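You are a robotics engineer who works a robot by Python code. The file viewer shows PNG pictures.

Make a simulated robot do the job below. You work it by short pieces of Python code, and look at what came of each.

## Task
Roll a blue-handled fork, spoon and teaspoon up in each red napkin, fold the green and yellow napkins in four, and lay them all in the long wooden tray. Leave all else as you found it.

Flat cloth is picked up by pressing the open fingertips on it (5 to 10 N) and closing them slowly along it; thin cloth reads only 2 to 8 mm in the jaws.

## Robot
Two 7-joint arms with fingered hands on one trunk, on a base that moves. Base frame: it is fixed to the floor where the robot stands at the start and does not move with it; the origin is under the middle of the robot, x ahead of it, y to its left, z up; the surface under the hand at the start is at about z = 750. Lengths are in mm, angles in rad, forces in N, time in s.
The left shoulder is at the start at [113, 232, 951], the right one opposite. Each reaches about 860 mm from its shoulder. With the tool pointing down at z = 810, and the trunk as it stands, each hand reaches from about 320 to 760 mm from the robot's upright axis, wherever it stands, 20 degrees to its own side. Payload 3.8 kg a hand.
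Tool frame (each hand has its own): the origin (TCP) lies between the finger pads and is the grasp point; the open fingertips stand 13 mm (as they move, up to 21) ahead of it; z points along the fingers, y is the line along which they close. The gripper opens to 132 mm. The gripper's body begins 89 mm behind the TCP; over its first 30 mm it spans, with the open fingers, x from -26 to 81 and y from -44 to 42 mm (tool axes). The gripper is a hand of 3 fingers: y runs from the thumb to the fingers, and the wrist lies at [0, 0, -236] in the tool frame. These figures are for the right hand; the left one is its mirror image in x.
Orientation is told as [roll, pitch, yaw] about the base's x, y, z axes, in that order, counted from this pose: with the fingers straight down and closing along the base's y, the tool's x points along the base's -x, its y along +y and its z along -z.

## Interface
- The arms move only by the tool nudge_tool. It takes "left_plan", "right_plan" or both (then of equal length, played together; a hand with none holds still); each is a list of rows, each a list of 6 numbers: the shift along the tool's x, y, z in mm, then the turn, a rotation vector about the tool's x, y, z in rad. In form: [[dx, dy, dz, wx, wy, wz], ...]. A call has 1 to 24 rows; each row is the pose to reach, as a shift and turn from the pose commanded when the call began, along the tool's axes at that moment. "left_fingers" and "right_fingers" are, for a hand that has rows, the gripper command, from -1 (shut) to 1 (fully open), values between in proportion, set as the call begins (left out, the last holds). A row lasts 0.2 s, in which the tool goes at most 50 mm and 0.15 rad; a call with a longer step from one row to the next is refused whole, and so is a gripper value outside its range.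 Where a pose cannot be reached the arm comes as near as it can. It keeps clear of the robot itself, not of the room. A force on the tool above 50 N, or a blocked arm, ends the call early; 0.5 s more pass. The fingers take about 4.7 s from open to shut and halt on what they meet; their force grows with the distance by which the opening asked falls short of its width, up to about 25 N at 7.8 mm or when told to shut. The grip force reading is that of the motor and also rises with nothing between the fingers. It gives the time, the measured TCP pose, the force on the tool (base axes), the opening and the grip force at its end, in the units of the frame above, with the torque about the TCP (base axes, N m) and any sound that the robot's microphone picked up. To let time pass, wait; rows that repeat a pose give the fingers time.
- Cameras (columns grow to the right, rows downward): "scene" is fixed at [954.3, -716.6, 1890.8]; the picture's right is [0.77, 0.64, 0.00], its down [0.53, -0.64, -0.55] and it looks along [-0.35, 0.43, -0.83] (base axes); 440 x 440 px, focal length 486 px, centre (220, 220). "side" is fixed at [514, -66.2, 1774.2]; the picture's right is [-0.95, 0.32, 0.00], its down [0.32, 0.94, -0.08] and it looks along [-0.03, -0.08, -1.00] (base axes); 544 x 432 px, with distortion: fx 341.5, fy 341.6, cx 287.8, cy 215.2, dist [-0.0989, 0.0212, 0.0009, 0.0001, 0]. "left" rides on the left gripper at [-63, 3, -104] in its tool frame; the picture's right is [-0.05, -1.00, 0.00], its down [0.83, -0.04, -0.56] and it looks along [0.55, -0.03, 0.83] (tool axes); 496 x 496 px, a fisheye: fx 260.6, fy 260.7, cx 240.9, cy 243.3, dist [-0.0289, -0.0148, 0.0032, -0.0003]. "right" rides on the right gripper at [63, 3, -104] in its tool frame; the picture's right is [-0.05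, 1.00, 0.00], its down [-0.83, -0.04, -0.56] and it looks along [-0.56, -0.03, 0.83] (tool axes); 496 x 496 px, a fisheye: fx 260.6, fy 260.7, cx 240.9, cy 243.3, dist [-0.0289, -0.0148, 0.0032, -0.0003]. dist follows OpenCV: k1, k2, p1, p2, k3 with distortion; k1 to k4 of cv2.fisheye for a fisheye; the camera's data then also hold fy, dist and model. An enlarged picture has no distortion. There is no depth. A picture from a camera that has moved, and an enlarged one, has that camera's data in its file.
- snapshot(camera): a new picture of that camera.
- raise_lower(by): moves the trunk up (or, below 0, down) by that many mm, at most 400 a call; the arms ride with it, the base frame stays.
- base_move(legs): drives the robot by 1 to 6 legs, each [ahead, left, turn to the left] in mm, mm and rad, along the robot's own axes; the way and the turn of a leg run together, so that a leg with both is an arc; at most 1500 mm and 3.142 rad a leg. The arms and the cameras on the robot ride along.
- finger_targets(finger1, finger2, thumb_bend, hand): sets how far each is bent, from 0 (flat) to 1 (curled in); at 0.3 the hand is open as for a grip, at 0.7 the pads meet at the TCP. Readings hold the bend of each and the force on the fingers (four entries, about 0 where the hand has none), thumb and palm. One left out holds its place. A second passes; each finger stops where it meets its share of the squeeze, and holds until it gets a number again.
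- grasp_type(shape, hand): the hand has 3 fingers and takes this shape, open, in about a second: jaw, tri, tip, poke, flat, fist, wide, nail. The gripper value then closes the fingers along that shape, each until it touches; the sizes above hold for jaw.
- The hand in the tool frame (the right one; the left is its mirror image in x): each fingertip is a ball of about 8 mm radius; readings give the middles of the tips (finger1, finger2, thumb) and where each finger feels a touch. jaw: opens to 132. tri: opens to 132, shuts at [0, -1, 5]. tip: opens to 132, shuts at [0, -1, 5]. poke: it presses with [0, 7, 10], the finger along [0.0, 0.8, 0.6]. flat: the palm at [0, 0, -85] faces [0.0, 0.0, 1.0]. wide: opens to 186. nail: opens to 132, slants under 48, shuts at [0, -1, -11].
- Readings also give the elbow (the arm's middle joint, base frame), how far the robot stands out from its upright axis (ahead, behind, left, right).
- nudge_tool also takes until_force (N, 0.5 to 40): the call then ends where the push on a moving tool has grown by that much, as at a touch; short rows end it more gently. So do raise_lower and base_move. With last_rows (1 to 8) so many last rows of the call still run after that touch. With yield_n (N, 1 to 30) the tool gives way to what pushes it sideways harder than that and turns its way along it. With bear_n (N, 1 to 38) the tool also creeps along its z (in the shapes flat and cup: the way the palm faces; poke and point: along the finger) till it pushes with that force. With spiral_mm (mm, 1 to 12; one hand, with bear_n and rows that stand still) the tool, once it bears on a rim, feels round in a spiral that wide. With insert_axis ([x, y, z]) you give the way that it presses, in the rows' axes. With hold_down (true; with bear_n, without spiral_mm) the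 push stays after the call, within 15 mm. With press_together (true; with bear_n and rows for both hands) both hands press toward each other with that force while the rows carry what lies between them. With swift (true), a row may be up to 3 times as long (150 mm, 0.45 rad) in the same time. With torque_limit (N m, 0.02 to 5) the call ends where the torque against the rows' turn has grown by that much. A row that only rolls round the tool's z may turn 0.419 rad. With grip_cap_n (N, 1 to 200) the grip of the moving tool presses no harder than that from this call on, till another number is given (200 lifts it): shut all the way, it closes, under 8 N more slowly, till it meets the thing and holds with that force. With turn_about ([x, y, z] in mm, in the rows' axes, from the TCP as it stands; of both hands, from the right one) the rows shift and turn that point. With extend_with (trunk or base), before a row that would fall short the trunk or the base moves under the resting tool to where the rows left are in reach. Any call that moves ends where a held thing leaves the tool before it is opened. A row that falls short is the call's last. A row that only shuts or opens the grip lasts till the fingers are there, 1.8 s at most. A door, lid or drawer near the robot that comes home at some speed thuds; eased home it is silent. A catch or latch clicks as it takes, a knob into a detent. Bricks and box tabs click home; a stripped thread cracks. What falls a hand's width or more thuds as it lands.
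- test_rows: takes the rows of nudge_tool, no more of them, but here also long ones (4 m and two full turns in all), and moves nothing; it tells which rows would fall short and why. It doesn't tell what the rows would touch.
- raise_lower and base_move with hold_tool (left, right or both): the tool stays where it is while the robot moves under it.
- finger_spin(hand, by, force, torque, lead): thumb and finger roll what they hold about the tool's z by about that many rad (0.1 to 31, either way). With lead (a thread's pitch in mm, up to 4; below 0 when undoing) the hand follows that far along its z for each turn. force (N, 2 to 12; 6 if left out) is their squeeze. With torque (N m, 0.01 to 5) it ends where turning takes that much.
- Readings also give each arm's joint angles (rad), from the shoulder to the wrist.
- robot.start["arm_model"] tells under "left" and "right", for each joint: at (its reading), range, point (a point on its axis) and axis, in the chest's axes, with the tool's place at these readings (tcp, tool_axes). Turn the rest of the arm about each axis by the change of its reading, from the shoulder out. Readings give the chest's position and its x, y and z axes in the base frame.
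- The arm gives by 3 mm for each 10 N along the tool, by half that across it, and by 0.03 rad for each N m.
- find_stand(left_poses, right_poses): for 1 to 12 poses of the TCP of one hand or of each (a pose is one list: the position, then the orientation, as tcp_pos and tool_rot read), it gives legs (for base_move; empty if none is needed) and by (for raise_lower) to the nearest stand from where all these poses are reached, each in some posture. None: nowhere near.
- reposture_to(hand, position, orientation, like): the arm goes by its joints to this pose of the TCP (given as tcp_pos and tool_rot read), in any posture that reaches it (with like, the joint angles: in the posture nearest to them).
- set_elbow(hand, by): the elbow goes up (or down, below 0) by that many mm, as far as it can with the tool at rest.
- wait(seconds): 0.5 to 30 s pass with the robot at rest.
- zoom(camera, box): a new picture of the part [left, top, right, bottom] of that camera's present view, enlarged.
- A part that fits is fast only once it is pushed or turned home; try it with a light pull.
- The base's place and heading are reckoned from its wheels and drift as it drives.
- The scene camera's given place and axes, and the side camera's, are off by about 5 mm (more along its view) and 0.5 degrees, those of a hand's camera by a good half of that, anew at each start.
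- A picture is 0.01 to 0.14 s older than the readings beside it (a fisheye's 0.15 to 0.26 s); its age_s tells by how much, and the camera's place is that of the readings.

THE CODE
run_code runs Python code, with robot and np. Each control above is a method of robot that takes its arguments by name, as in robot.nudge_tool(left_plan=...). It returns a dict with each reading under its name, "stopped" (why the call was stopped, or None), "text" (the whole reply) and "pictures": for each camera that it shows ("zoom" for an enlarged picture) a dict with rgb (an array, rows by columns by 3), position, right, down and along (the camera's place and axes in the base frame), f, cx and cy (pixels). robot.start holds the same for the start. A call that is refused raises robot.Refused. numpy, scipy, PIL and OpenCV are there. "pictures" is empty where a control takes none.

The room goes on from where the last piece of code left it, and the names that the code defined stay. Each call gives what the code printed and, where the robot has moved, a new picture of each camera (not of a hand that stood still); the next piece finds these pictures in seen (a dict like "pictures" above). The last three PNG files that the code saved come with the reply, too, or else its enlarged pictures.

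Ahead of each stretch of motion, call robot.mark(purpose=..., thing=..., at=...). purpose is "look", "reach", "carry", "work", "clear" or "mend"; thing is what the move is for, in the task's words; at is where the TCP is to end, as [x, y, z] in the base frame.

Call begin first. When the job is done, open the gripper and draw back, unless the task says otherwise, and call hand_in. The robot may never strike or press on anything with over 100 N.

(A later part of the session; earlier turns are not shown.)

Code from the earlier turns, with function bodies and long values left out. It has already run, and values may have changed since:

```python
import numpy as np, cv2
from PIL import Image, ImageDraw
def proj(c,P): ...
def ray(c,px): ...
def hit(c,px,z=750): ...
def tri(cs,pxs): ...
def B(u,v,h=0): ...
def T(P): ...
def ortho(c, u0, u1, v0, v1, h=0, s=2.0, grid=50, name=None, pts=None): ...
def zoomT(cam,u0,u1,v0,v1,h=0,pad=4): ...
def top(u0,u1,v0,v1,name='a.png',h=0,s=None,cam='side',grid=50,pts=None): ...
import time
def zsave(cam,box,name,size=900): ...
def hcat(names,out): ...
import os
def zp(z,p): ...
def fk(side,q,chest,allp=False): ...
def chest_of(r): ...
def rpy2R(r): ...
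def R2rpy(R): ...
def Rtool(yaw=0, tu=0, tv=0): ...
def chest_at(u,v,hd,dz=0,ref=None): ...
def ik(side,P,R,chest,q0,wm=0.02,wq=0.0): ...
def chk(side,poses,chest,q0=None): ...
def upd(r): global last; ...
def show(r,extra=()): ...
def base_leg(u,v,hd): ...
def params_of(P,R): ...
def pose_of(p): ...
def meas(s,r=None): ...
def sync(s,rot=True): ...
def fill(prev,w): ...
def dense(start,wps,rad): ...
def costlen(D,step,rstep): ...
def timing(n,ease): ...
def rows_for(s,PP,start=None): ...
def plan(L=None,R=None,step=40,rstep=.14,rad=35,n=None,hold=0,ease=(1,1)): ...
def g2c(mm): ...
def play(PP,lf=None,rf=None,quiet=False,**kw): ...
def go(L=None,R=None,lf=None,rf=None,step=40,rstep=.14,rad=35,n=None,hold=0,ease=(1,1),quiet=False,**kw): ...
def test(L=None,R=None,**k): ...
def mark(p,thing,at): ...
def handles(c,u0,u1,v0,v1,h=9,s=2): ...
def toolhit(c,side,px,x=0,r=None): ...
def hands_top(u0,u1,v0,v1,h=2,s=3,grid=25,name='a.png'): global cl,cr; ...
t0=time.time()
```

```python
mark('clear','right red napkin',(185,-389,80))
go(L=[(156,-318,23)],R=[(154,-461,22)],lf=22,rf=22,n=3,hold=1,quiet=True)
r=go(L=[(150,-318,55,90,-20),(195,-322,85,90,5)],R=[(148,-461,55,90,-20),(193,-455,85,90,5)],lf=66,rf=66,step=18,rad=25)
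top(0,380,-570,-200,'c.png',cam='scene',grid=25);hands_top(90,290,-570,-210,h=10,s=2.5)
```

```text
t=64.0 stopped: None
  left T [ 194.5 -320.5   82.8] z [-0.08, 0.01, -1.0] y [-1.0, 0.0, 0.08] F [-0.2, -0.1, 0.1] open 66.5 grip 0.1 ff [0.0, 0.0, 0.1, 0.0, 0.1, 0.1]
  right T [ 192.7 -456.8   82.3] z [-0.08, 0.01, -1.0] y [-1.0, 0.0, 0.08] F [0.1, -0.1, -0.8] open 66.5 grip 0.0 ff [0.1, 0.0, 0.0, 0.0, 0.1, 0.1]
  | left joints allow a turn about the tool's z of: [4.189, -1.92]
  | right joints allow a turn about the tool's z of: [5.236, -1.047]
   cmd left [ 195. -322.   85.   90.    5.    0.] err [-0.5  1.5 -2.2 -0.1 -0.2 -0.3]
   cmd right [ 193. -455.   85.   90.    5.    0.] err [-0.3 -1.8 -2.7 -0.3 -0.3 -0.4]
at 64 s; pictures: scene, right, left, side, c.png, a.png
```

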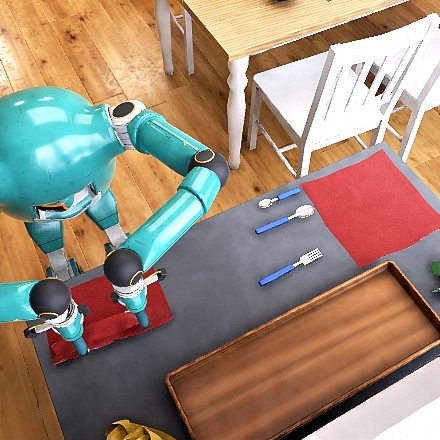

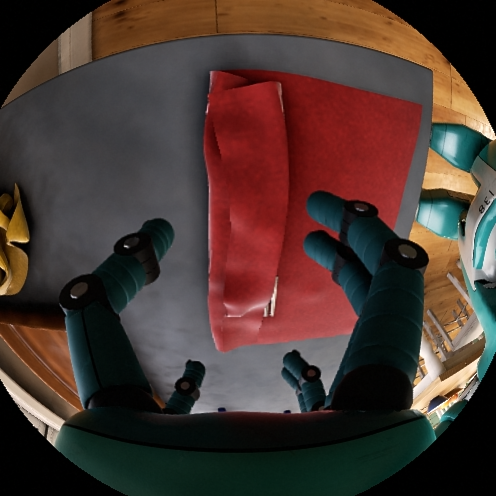

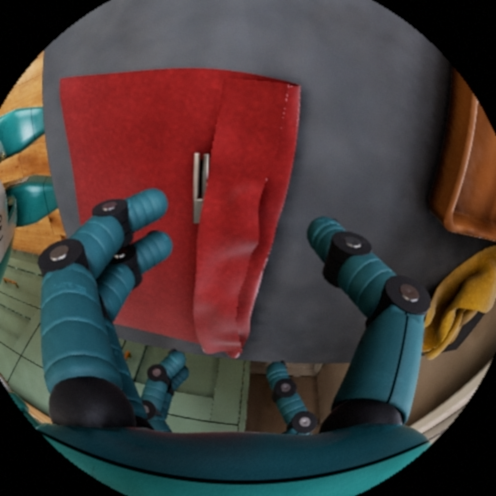

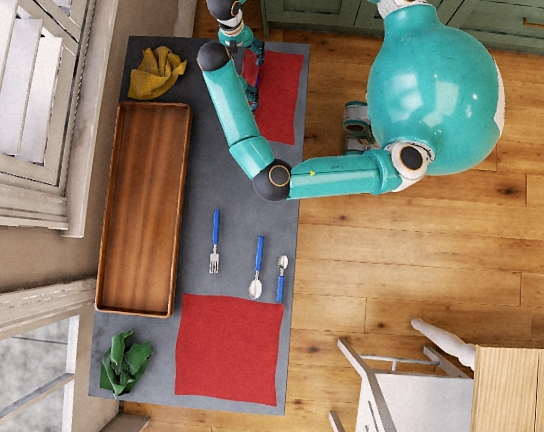

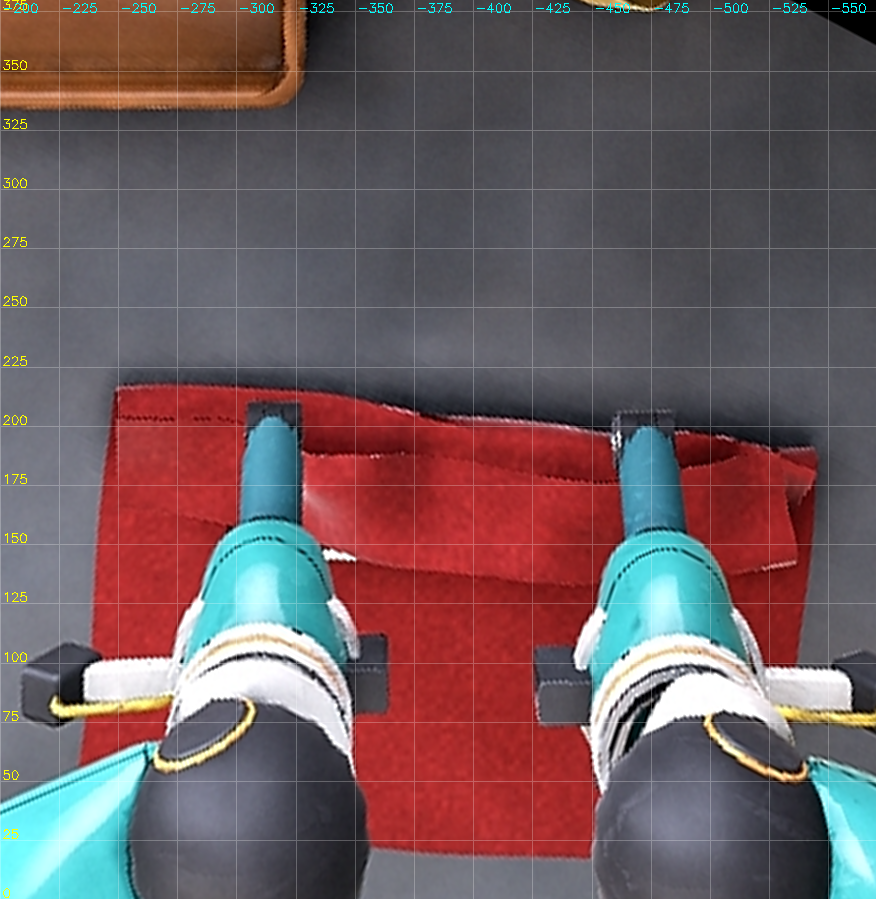

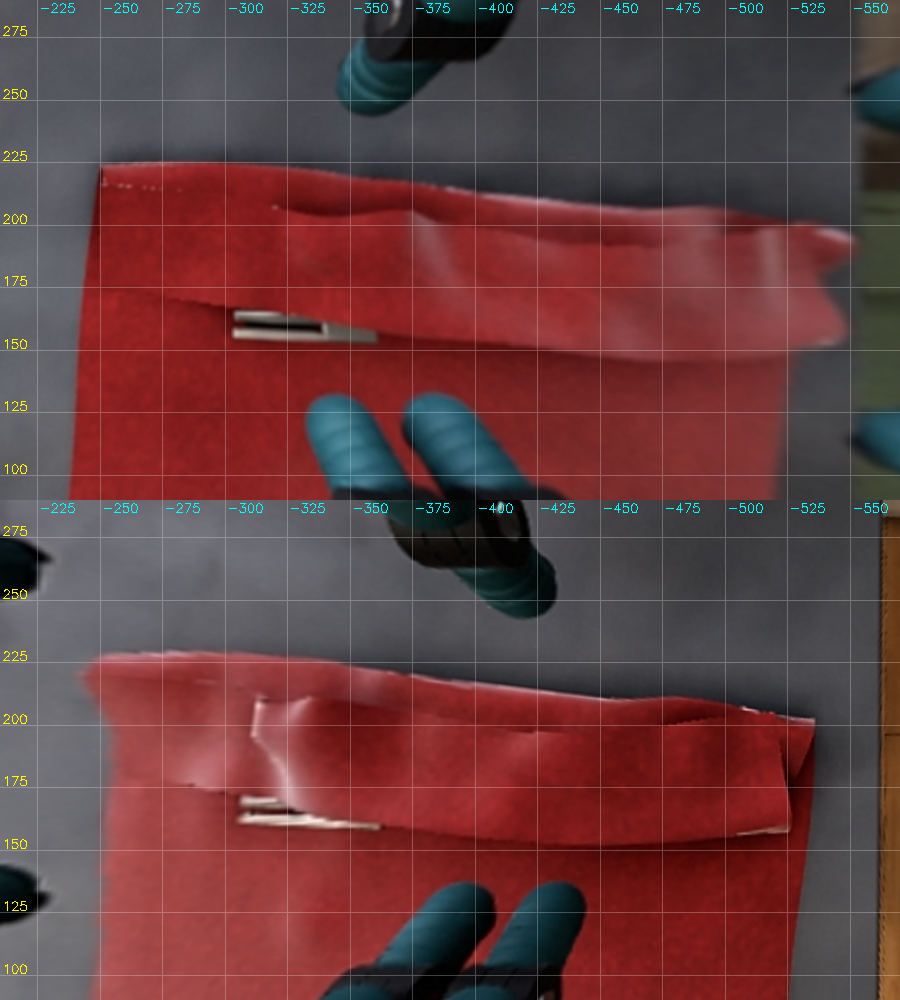

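```python
zl=zsave('left',[150,60,340,370],'a.png',900);zr=zsave('right',[160,50,340,360],'b.png',900);zs=zsave('scene',[30,270,190,380],'c.png',1000)
```

```text
at 64 s; pictures: a.png, b.png, c.png
```

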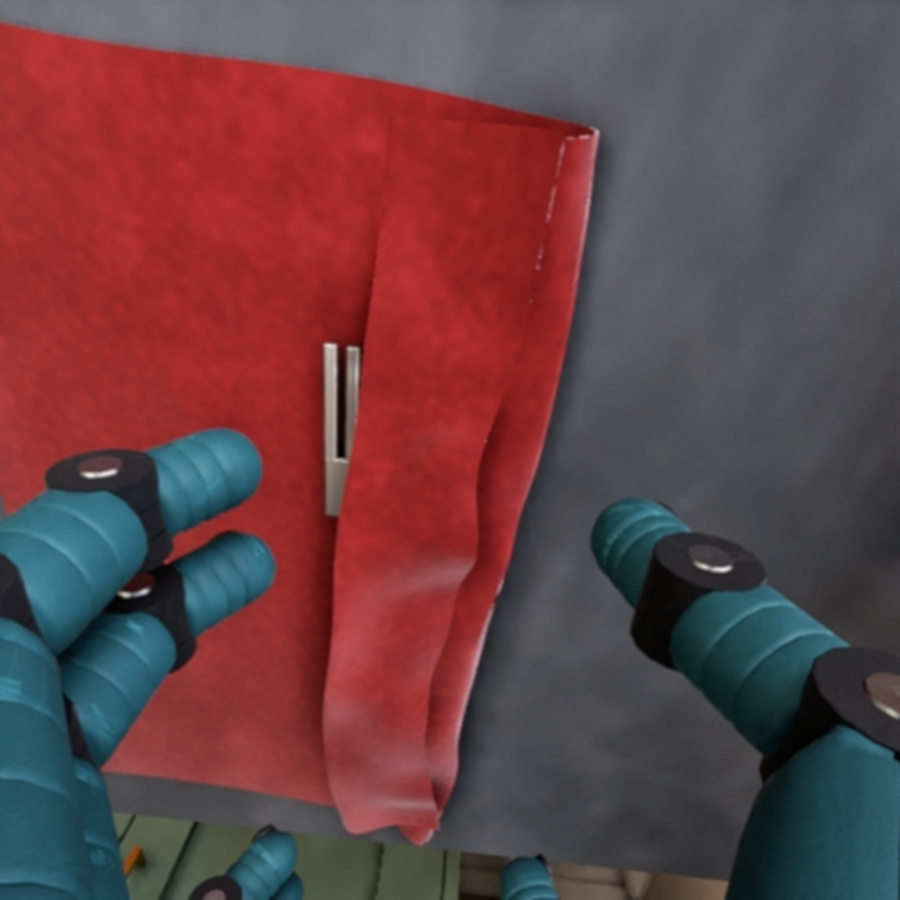

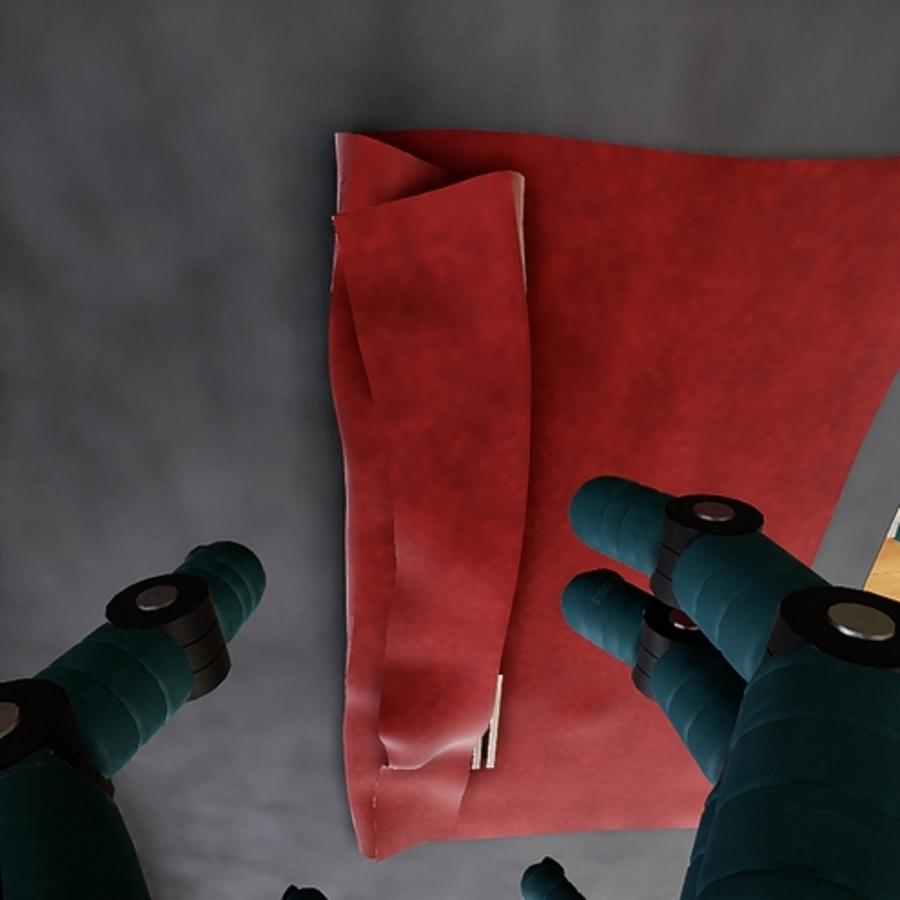

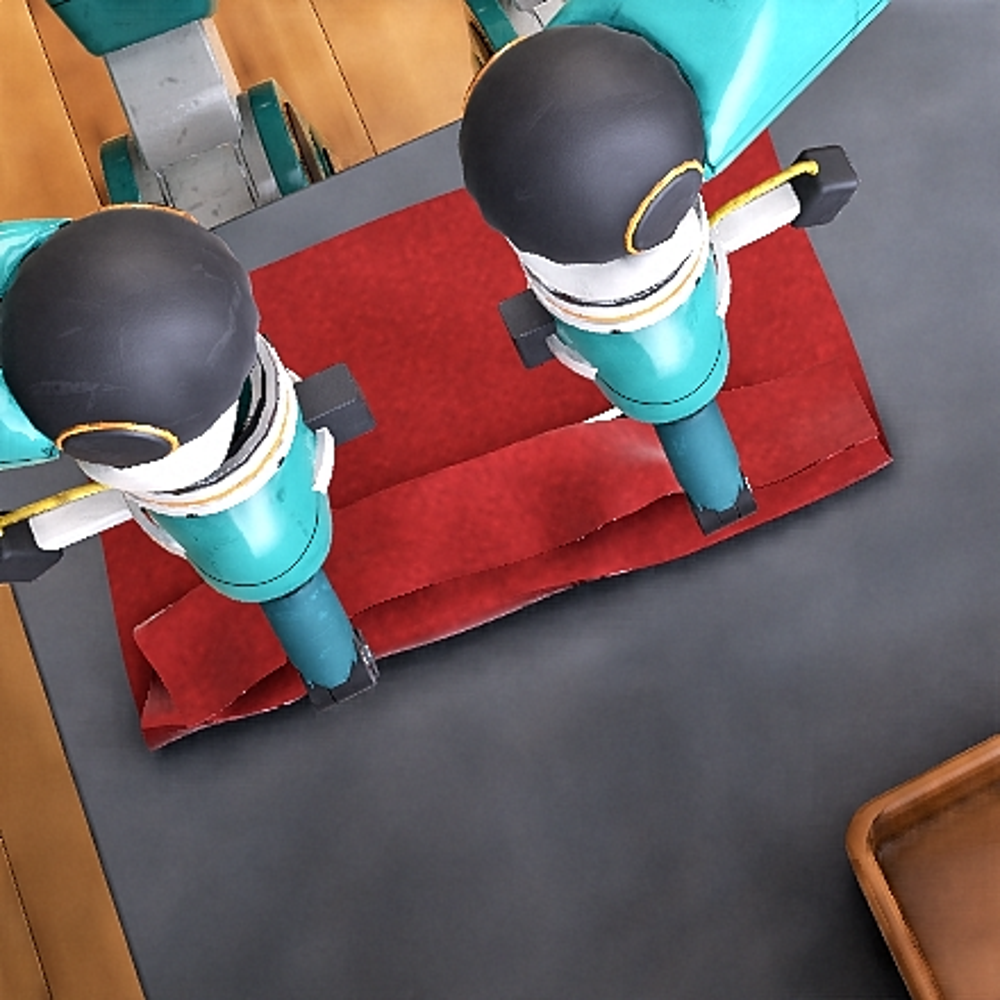

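```python
mark('work','right red napkin: gather the cutlery in the fold',(195,-392,16))
r=go(L=[(186,-330,45,85,1),(186,-330,18.3)],R=[(180,-455,45,85,1),(180,-455,18.5)],lf=76,rf=68,step=15,rad=15)
hands_top(90,290,-570,-210,h=8,s=2.5)
```

```text
t=65.7 stopped: None
  left T [ 186.5 -328.1   15. ] z [-0.01, 0.0, -1.0] y [-1.0, 0.09, 0.01] F [-0.1, -0.1, 0.3] open 75.6 grip 0.0 ff [0.0, 0.1, 0.1, 0.0, 0.1, 0.0]
  right T [ 180.7 -456.2   15.6] z [-0.01, 0.01, -1.0] y [-1.0, 0.09, 0.01] F [0.4, 0.0, -0.7] open 67.7 grip 0.0 ff [0.0, 0.0, 0.1, 0.1, 0.0, 0.0]
  | left joints allow a turn about the tool's z of: [4.189, -1.92]
  | right joints allow a turn about the tool's z of: [4.887, -1.222]
   cmd left [ 186.  -330.    18.3   85.     1.     0. ] err [ 0.5  1.9 -3.3 -0.2 -0.3 -0.2]
   cmd right [ 180.  -455.    18.5   85.     1.     0. ] err [ 0.7 -1.2 -2.9 -0.4 -0.6 -0.3]
at 66 s; pictures: scene, right, left, side, a.png
```

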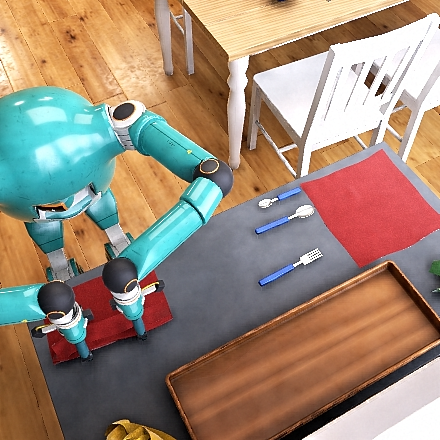

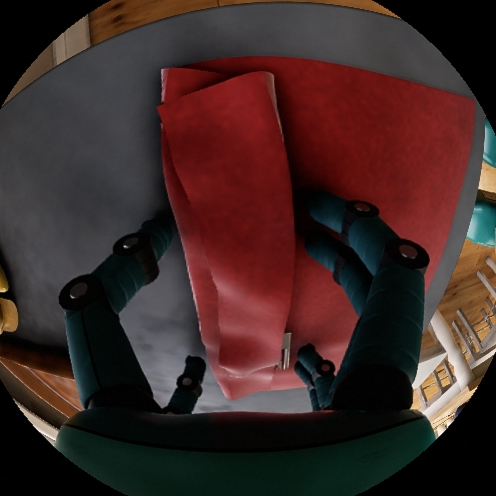

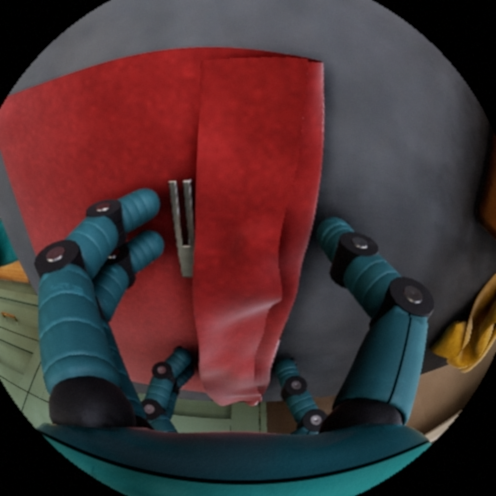

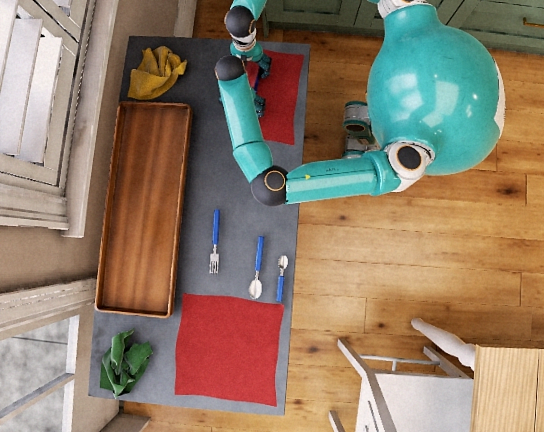

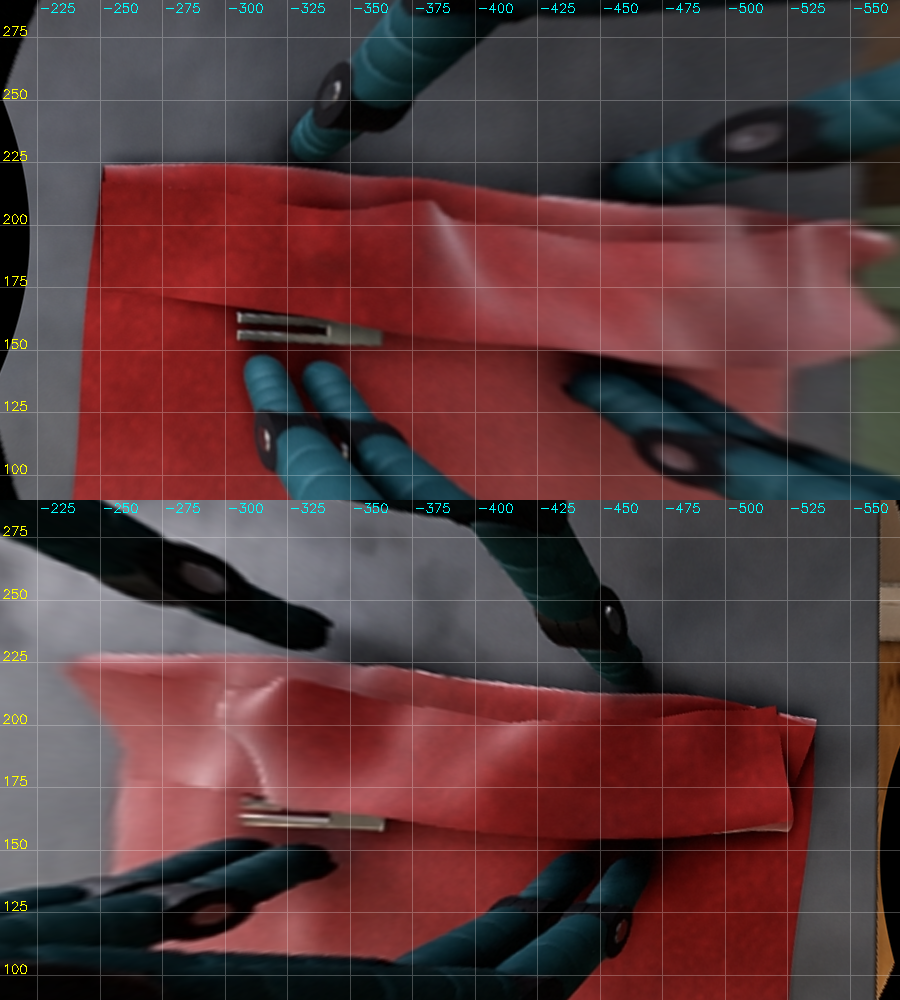

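```python
r=go(L=[(199,-331,19.3)],R=[(189,-456,19)],lf=36,rf=24,n=7,ease=(0,0),hold=2,grip_cap_n=10);print(r['left_fingertips'],r['right_fingertips'])
hands_top(90,290,-570,-210,h=8,s=2.5);zs=zsave('scene',[30,270,190,380],'c.png',1000)
```

```text
t=67.5 stopped: None
  left T [ 198.6 -329.9   17.4] z [-0.01, 0.0, -1.0] y [-1.0, 0.09, 0.01] F [-1.7, 0.3, 3.1] open 41.5 grip 9.7 ff [4.6, 5.7, 0.0, 0.0, 9.8, 0.0]
  right T [ 189.1 -457.4   17.3] z [-0.01, 0.01, -1.0] y [-1.0, 0.09, 0.01] F [0.7, 0.7, 1.8] open 43.4 grip 9.5 ff [6.1, 5.6, 0.1, 0.0, 2.2, 0.1]
  | left joints allow a turn about the tool's z of: [4.014, -1.92]
  | right joints allow a turn about the tool's z of: [4.887, -1.047]
   cmd left [ 199.  -331.    19.3   85.     1.     0. ] err [-0.4  1.1 -1.9 -0.3 -0.2 -0.3]
   cmd right [ 189. -456.   19.   85.    1.    0.] err [ 0.1 -1.4 -1.7 -0.4 -0.6 -0.3]
[[-11.2, 29.1, 5.0], [12.5, 30.4, 4.6], [-0.1, -27.2, 4.1]] [[11.7, 30.3, 5.0], [-12.4, 30.9, 4.7], [-0.4, -30.3, 4.3]]
at 69 s; pictures: scene, right, left, side, a.png, c.png
```

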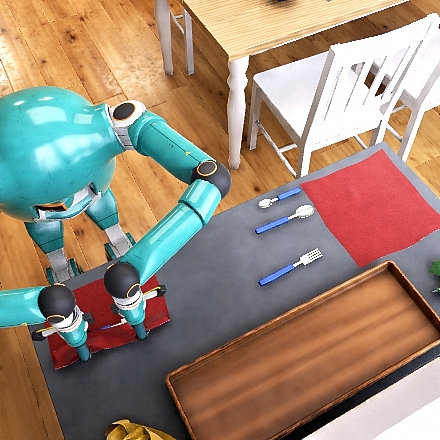

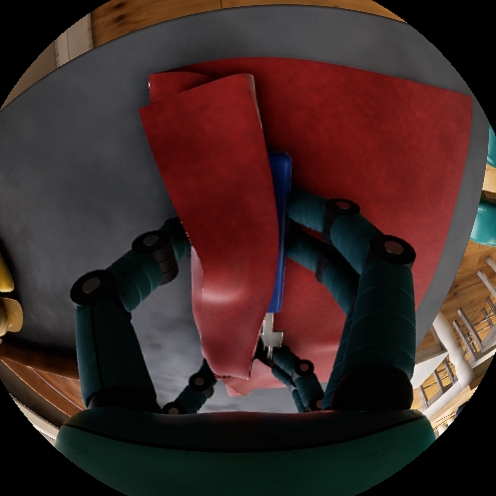

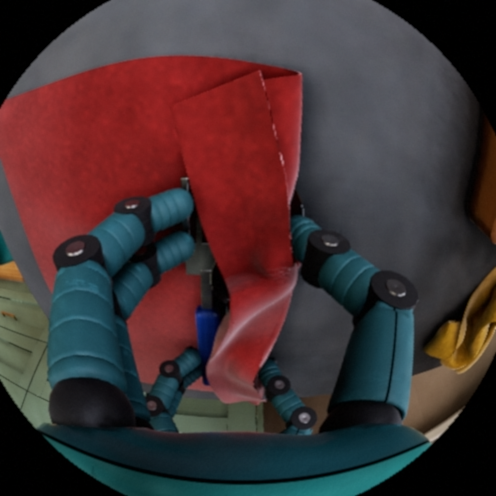

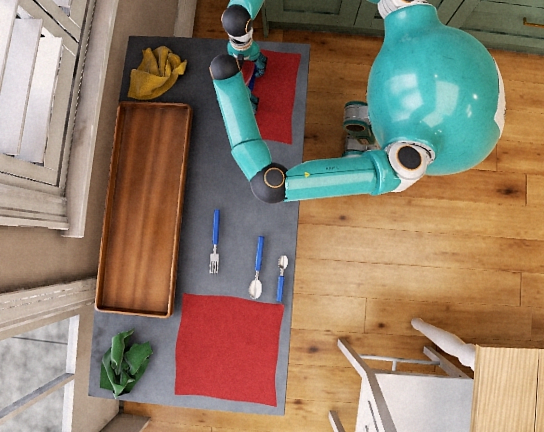

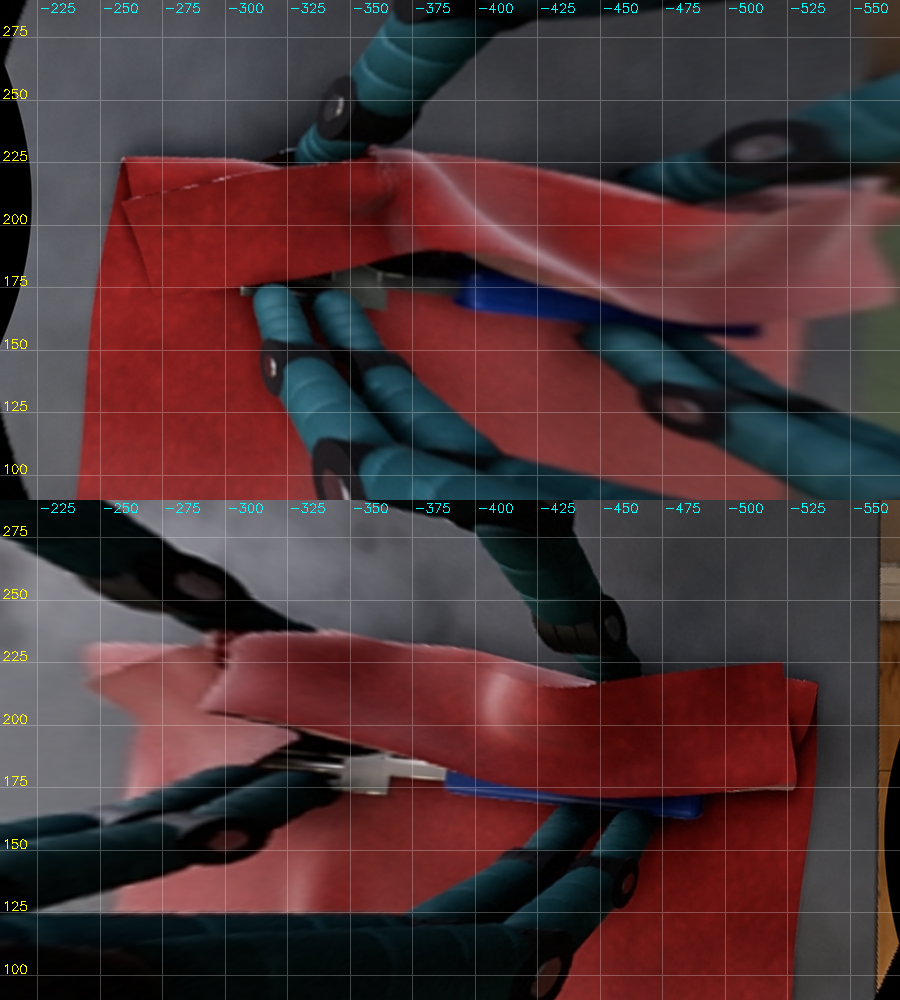

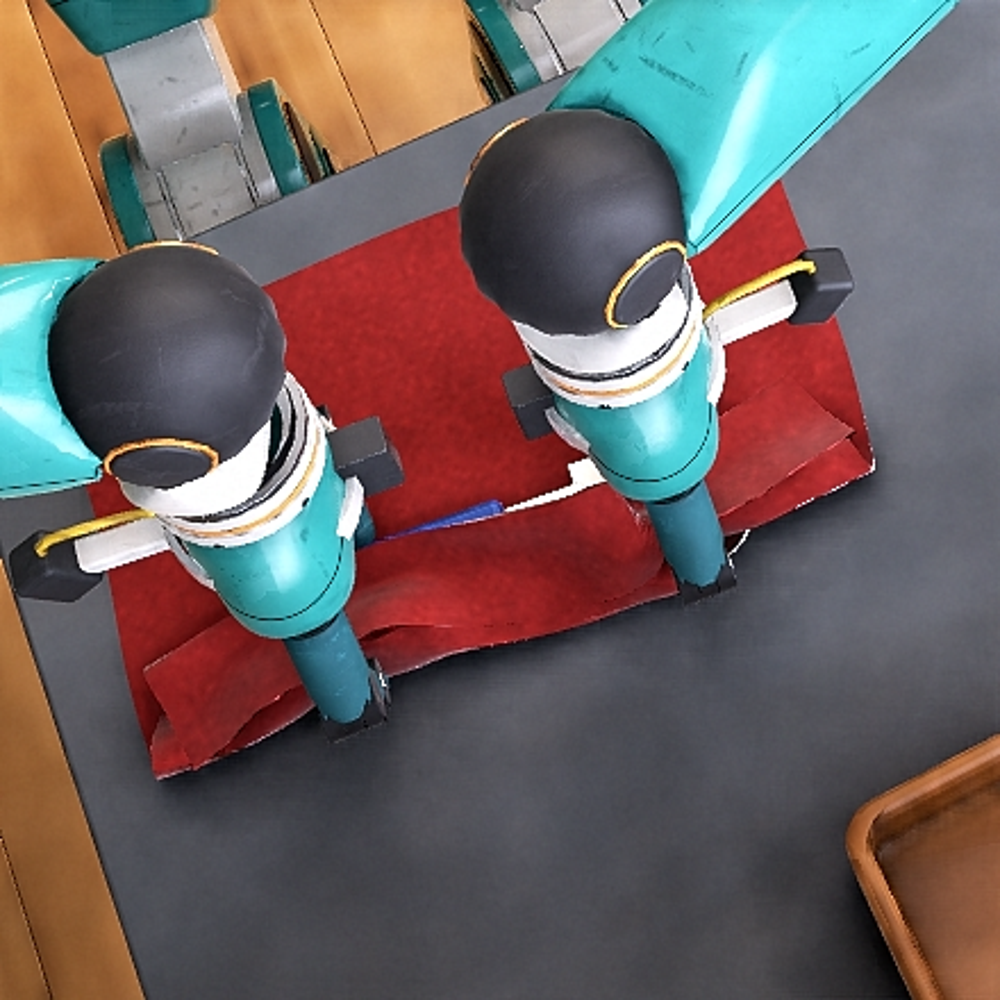

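```python
zl=zsave('left',[240,140,350,290],'a.png',900);zs=zsave('scene',[125,310,175,350],'b.png',900);zr=zsave('right',[180,300,280,400],'c.png',800)
```

```text
at 73 s; pictures: a.png, b.png, c.png
```

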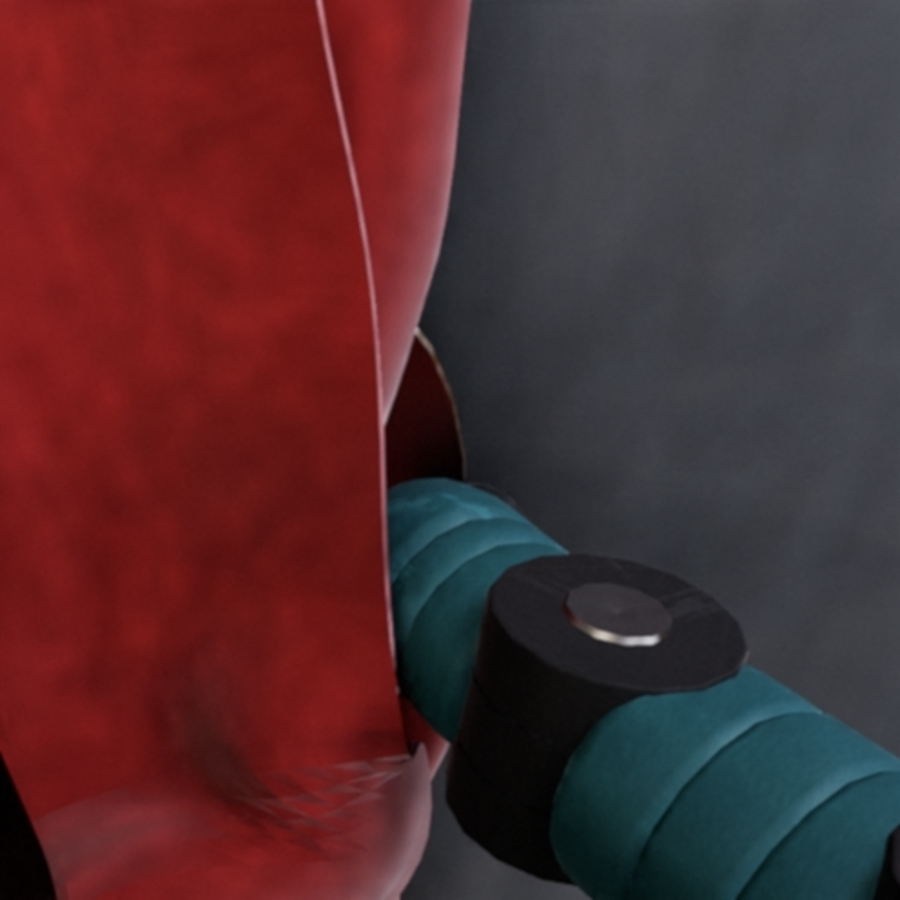

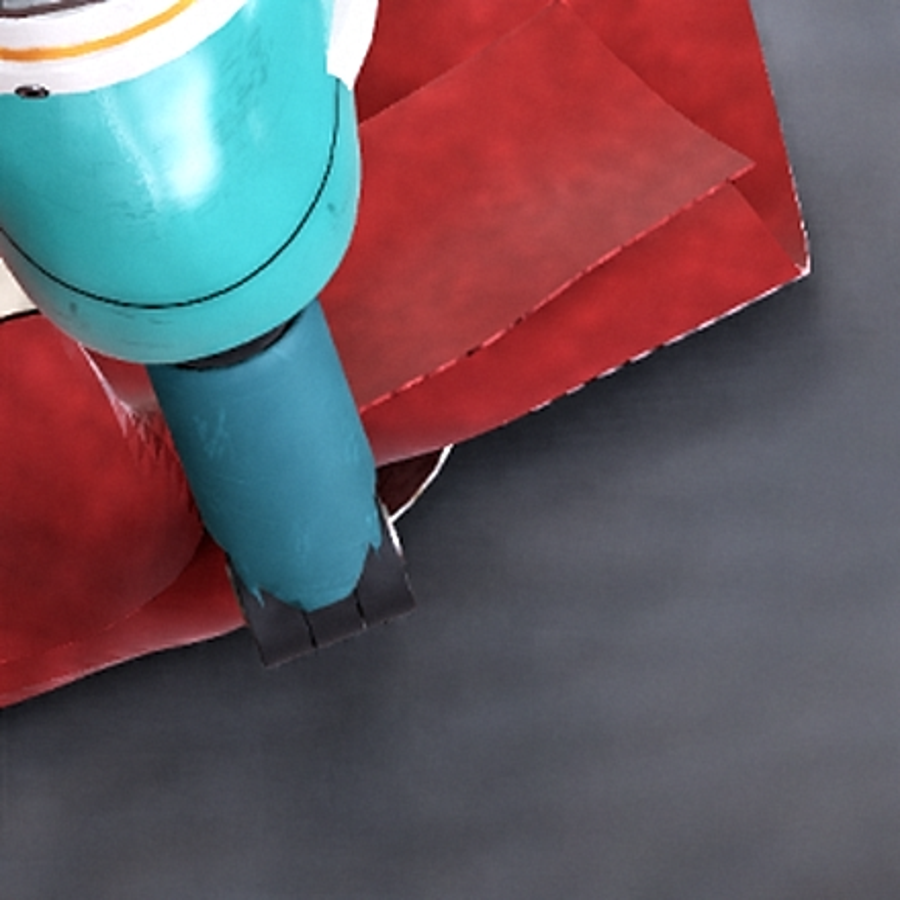

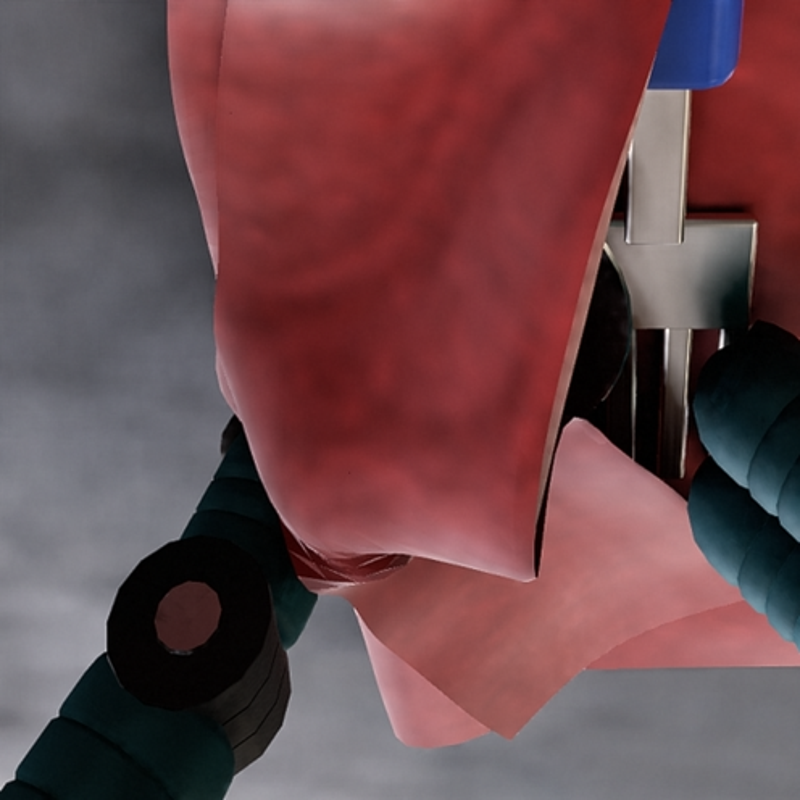

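```python
mark('clear','right red napkin',(195,-392,70))
go(L=[(201,-331,19.3)],R=[(189,-456,19)],lf=62,rf=60,n=2,hold=2,quiet=True)
mark('reach','near hem of the right red napkin',(42,-380,15))
go(L=[(201,-331,60,86,0),(150,-310,75,87)],R=[(189,-456,60,86,0),(145,-468,75,87)],step=25,rad=25,ease=(1,0),quiet=True)
r=go(L=[(45,-264,70,88),(45,-264,42)],R=[(40,-497,70,88),(40,-497,42)],lf=20,rf=20,step=25,rad=25,ease=(0,1))
top(-20,300,-570,-200,'c.png',cam='scene',grid=25);hands_top(-10,250,-570,-210,h=2,s=2.2);zs=zsave('scene',[30,270,190,380],'b.png',1000)
```

```text
t=77.6 stopped: None
  left T [  44.5 -262.    38.9] z [0.0, 0.01, -1.0] y [-1.0, 0.04, -0.0] F [-0.2, -0.1, 0.5] open 18.0 grip 0.1 ff [0.0, 0.0, 0.0, 0.1, 0.0, 0.1]
  right T [  40.  -497.2   38.4] z [0.01, 0.01, -1.0] y [-1.0, 0.05, -0.01] F [0.2, 0.2, -0.8] open 19.2 grip 0.0 ff [0.1, 0.0, 0.1, 0.1, 0.0, 0.1]
  | left joints allow a turn about the tool's z of: [4.538, -1.571]
  | right joints allow a turn about the tool's z of: [4.538, -1.571]
   cmd left [  45. -264.   42.   88.    0.    0.] err [-0.5  2.  -3.1 -0.5 -0.1 -0.5]
   cmd right [  40. -497.   42.   88.    0.    0.] err [-0.  -0.2 -3.6 -0.6 -0.4 -0.4]
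at 78 s; pictures: scene, right, left, side, c.png, a.png, b.png
```

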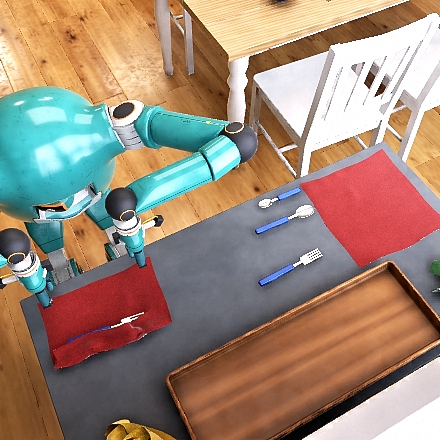

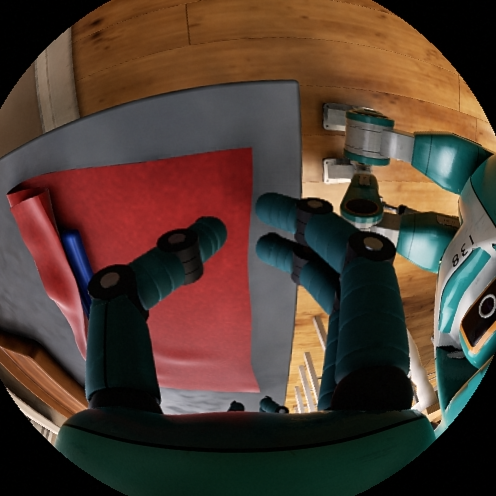

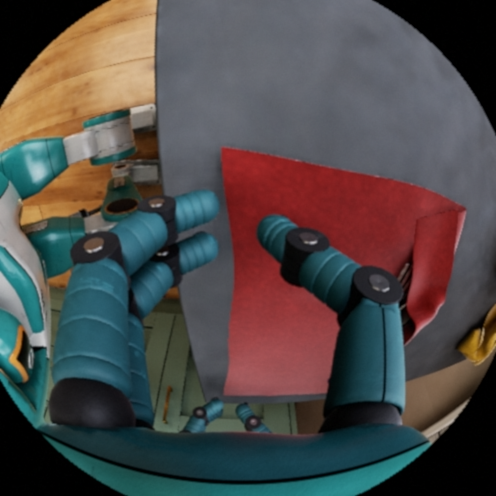

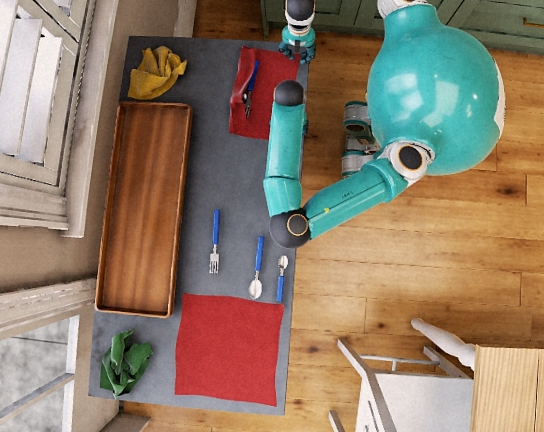

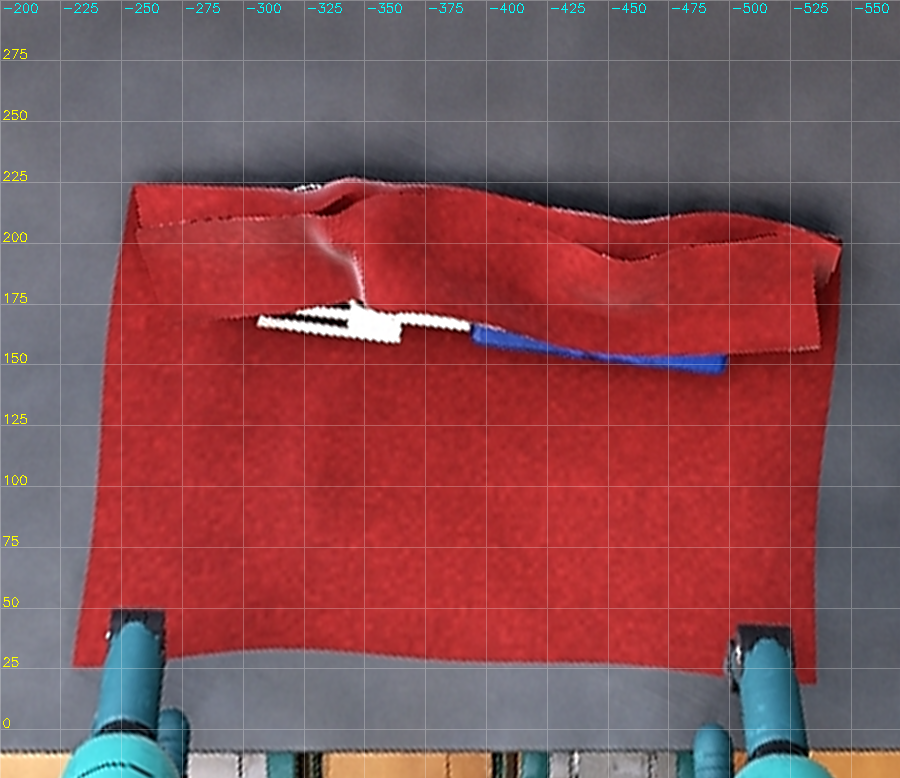

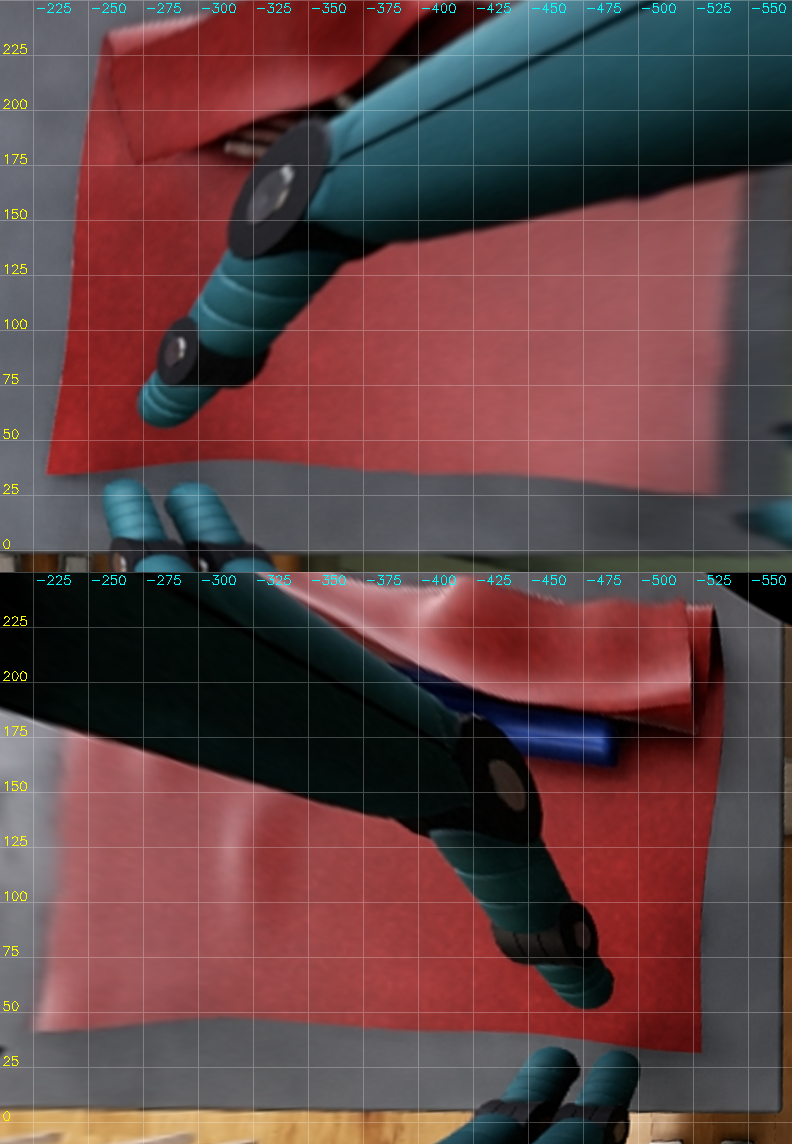

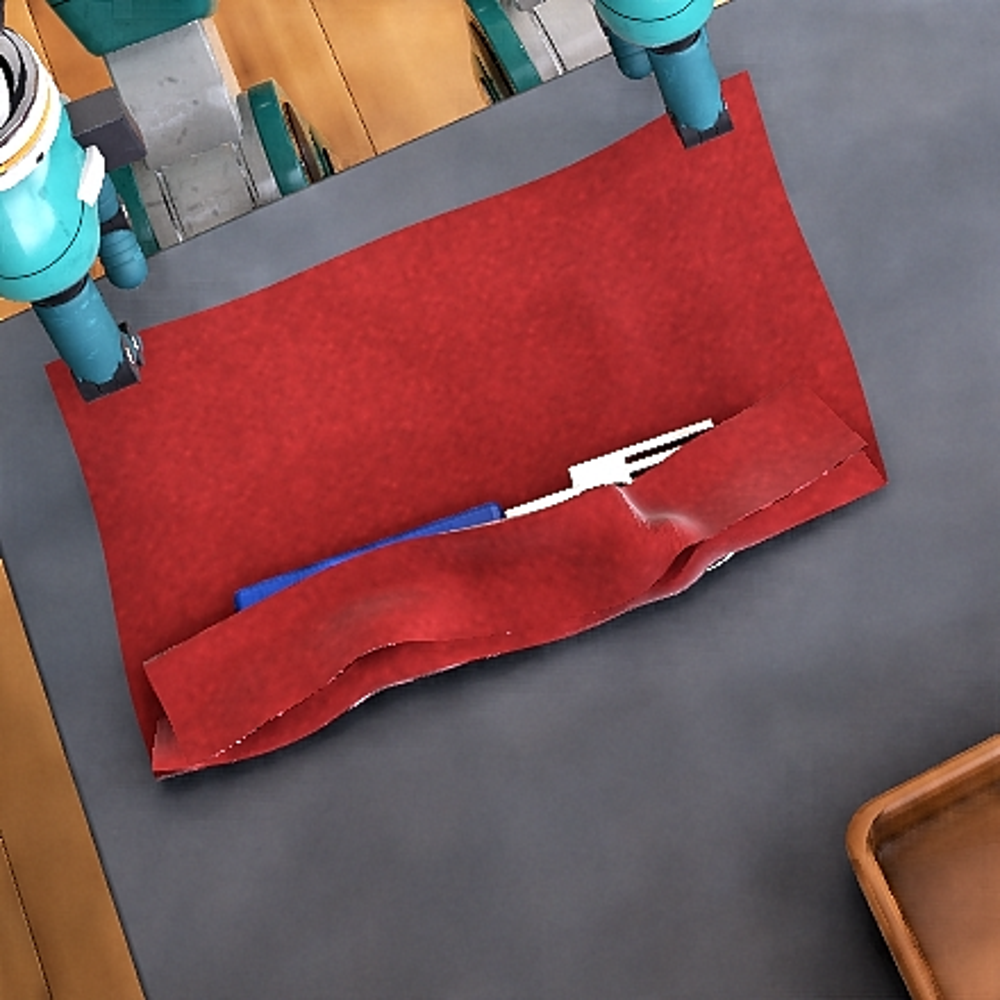

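```python
c1=zoomT('scene',130,250,-560,-230,10);c2=zoomT('side',130,250,-560,-230,10)
ortho(c1,130,250,-560,-230,15,4,25,'t1.png');ortho(c2,130,250,-560,-230,15,4,25,'t2.png')
def vcat(names,out):
    ims=[np.array(Image.open(n).convert('RGB')) for n in names];W=max(i.shape[1] for i in ims)
    for n in names: os.remove(n)
    Image.fromarray(np.vstack([np.pad(i,((0,4),(0,W-i.shape[1]),(0,0))) for i in ims])).save(out)
vcat(['t1.png','t2.png'],'a.png')
zl=zsave('left',[380,180,490,360],'b.png',900);zr=zsave('right',[0,160,130,380],'c.png',900)
```

```text
at 78 s; pictures: a.png, b.png, c.png
```

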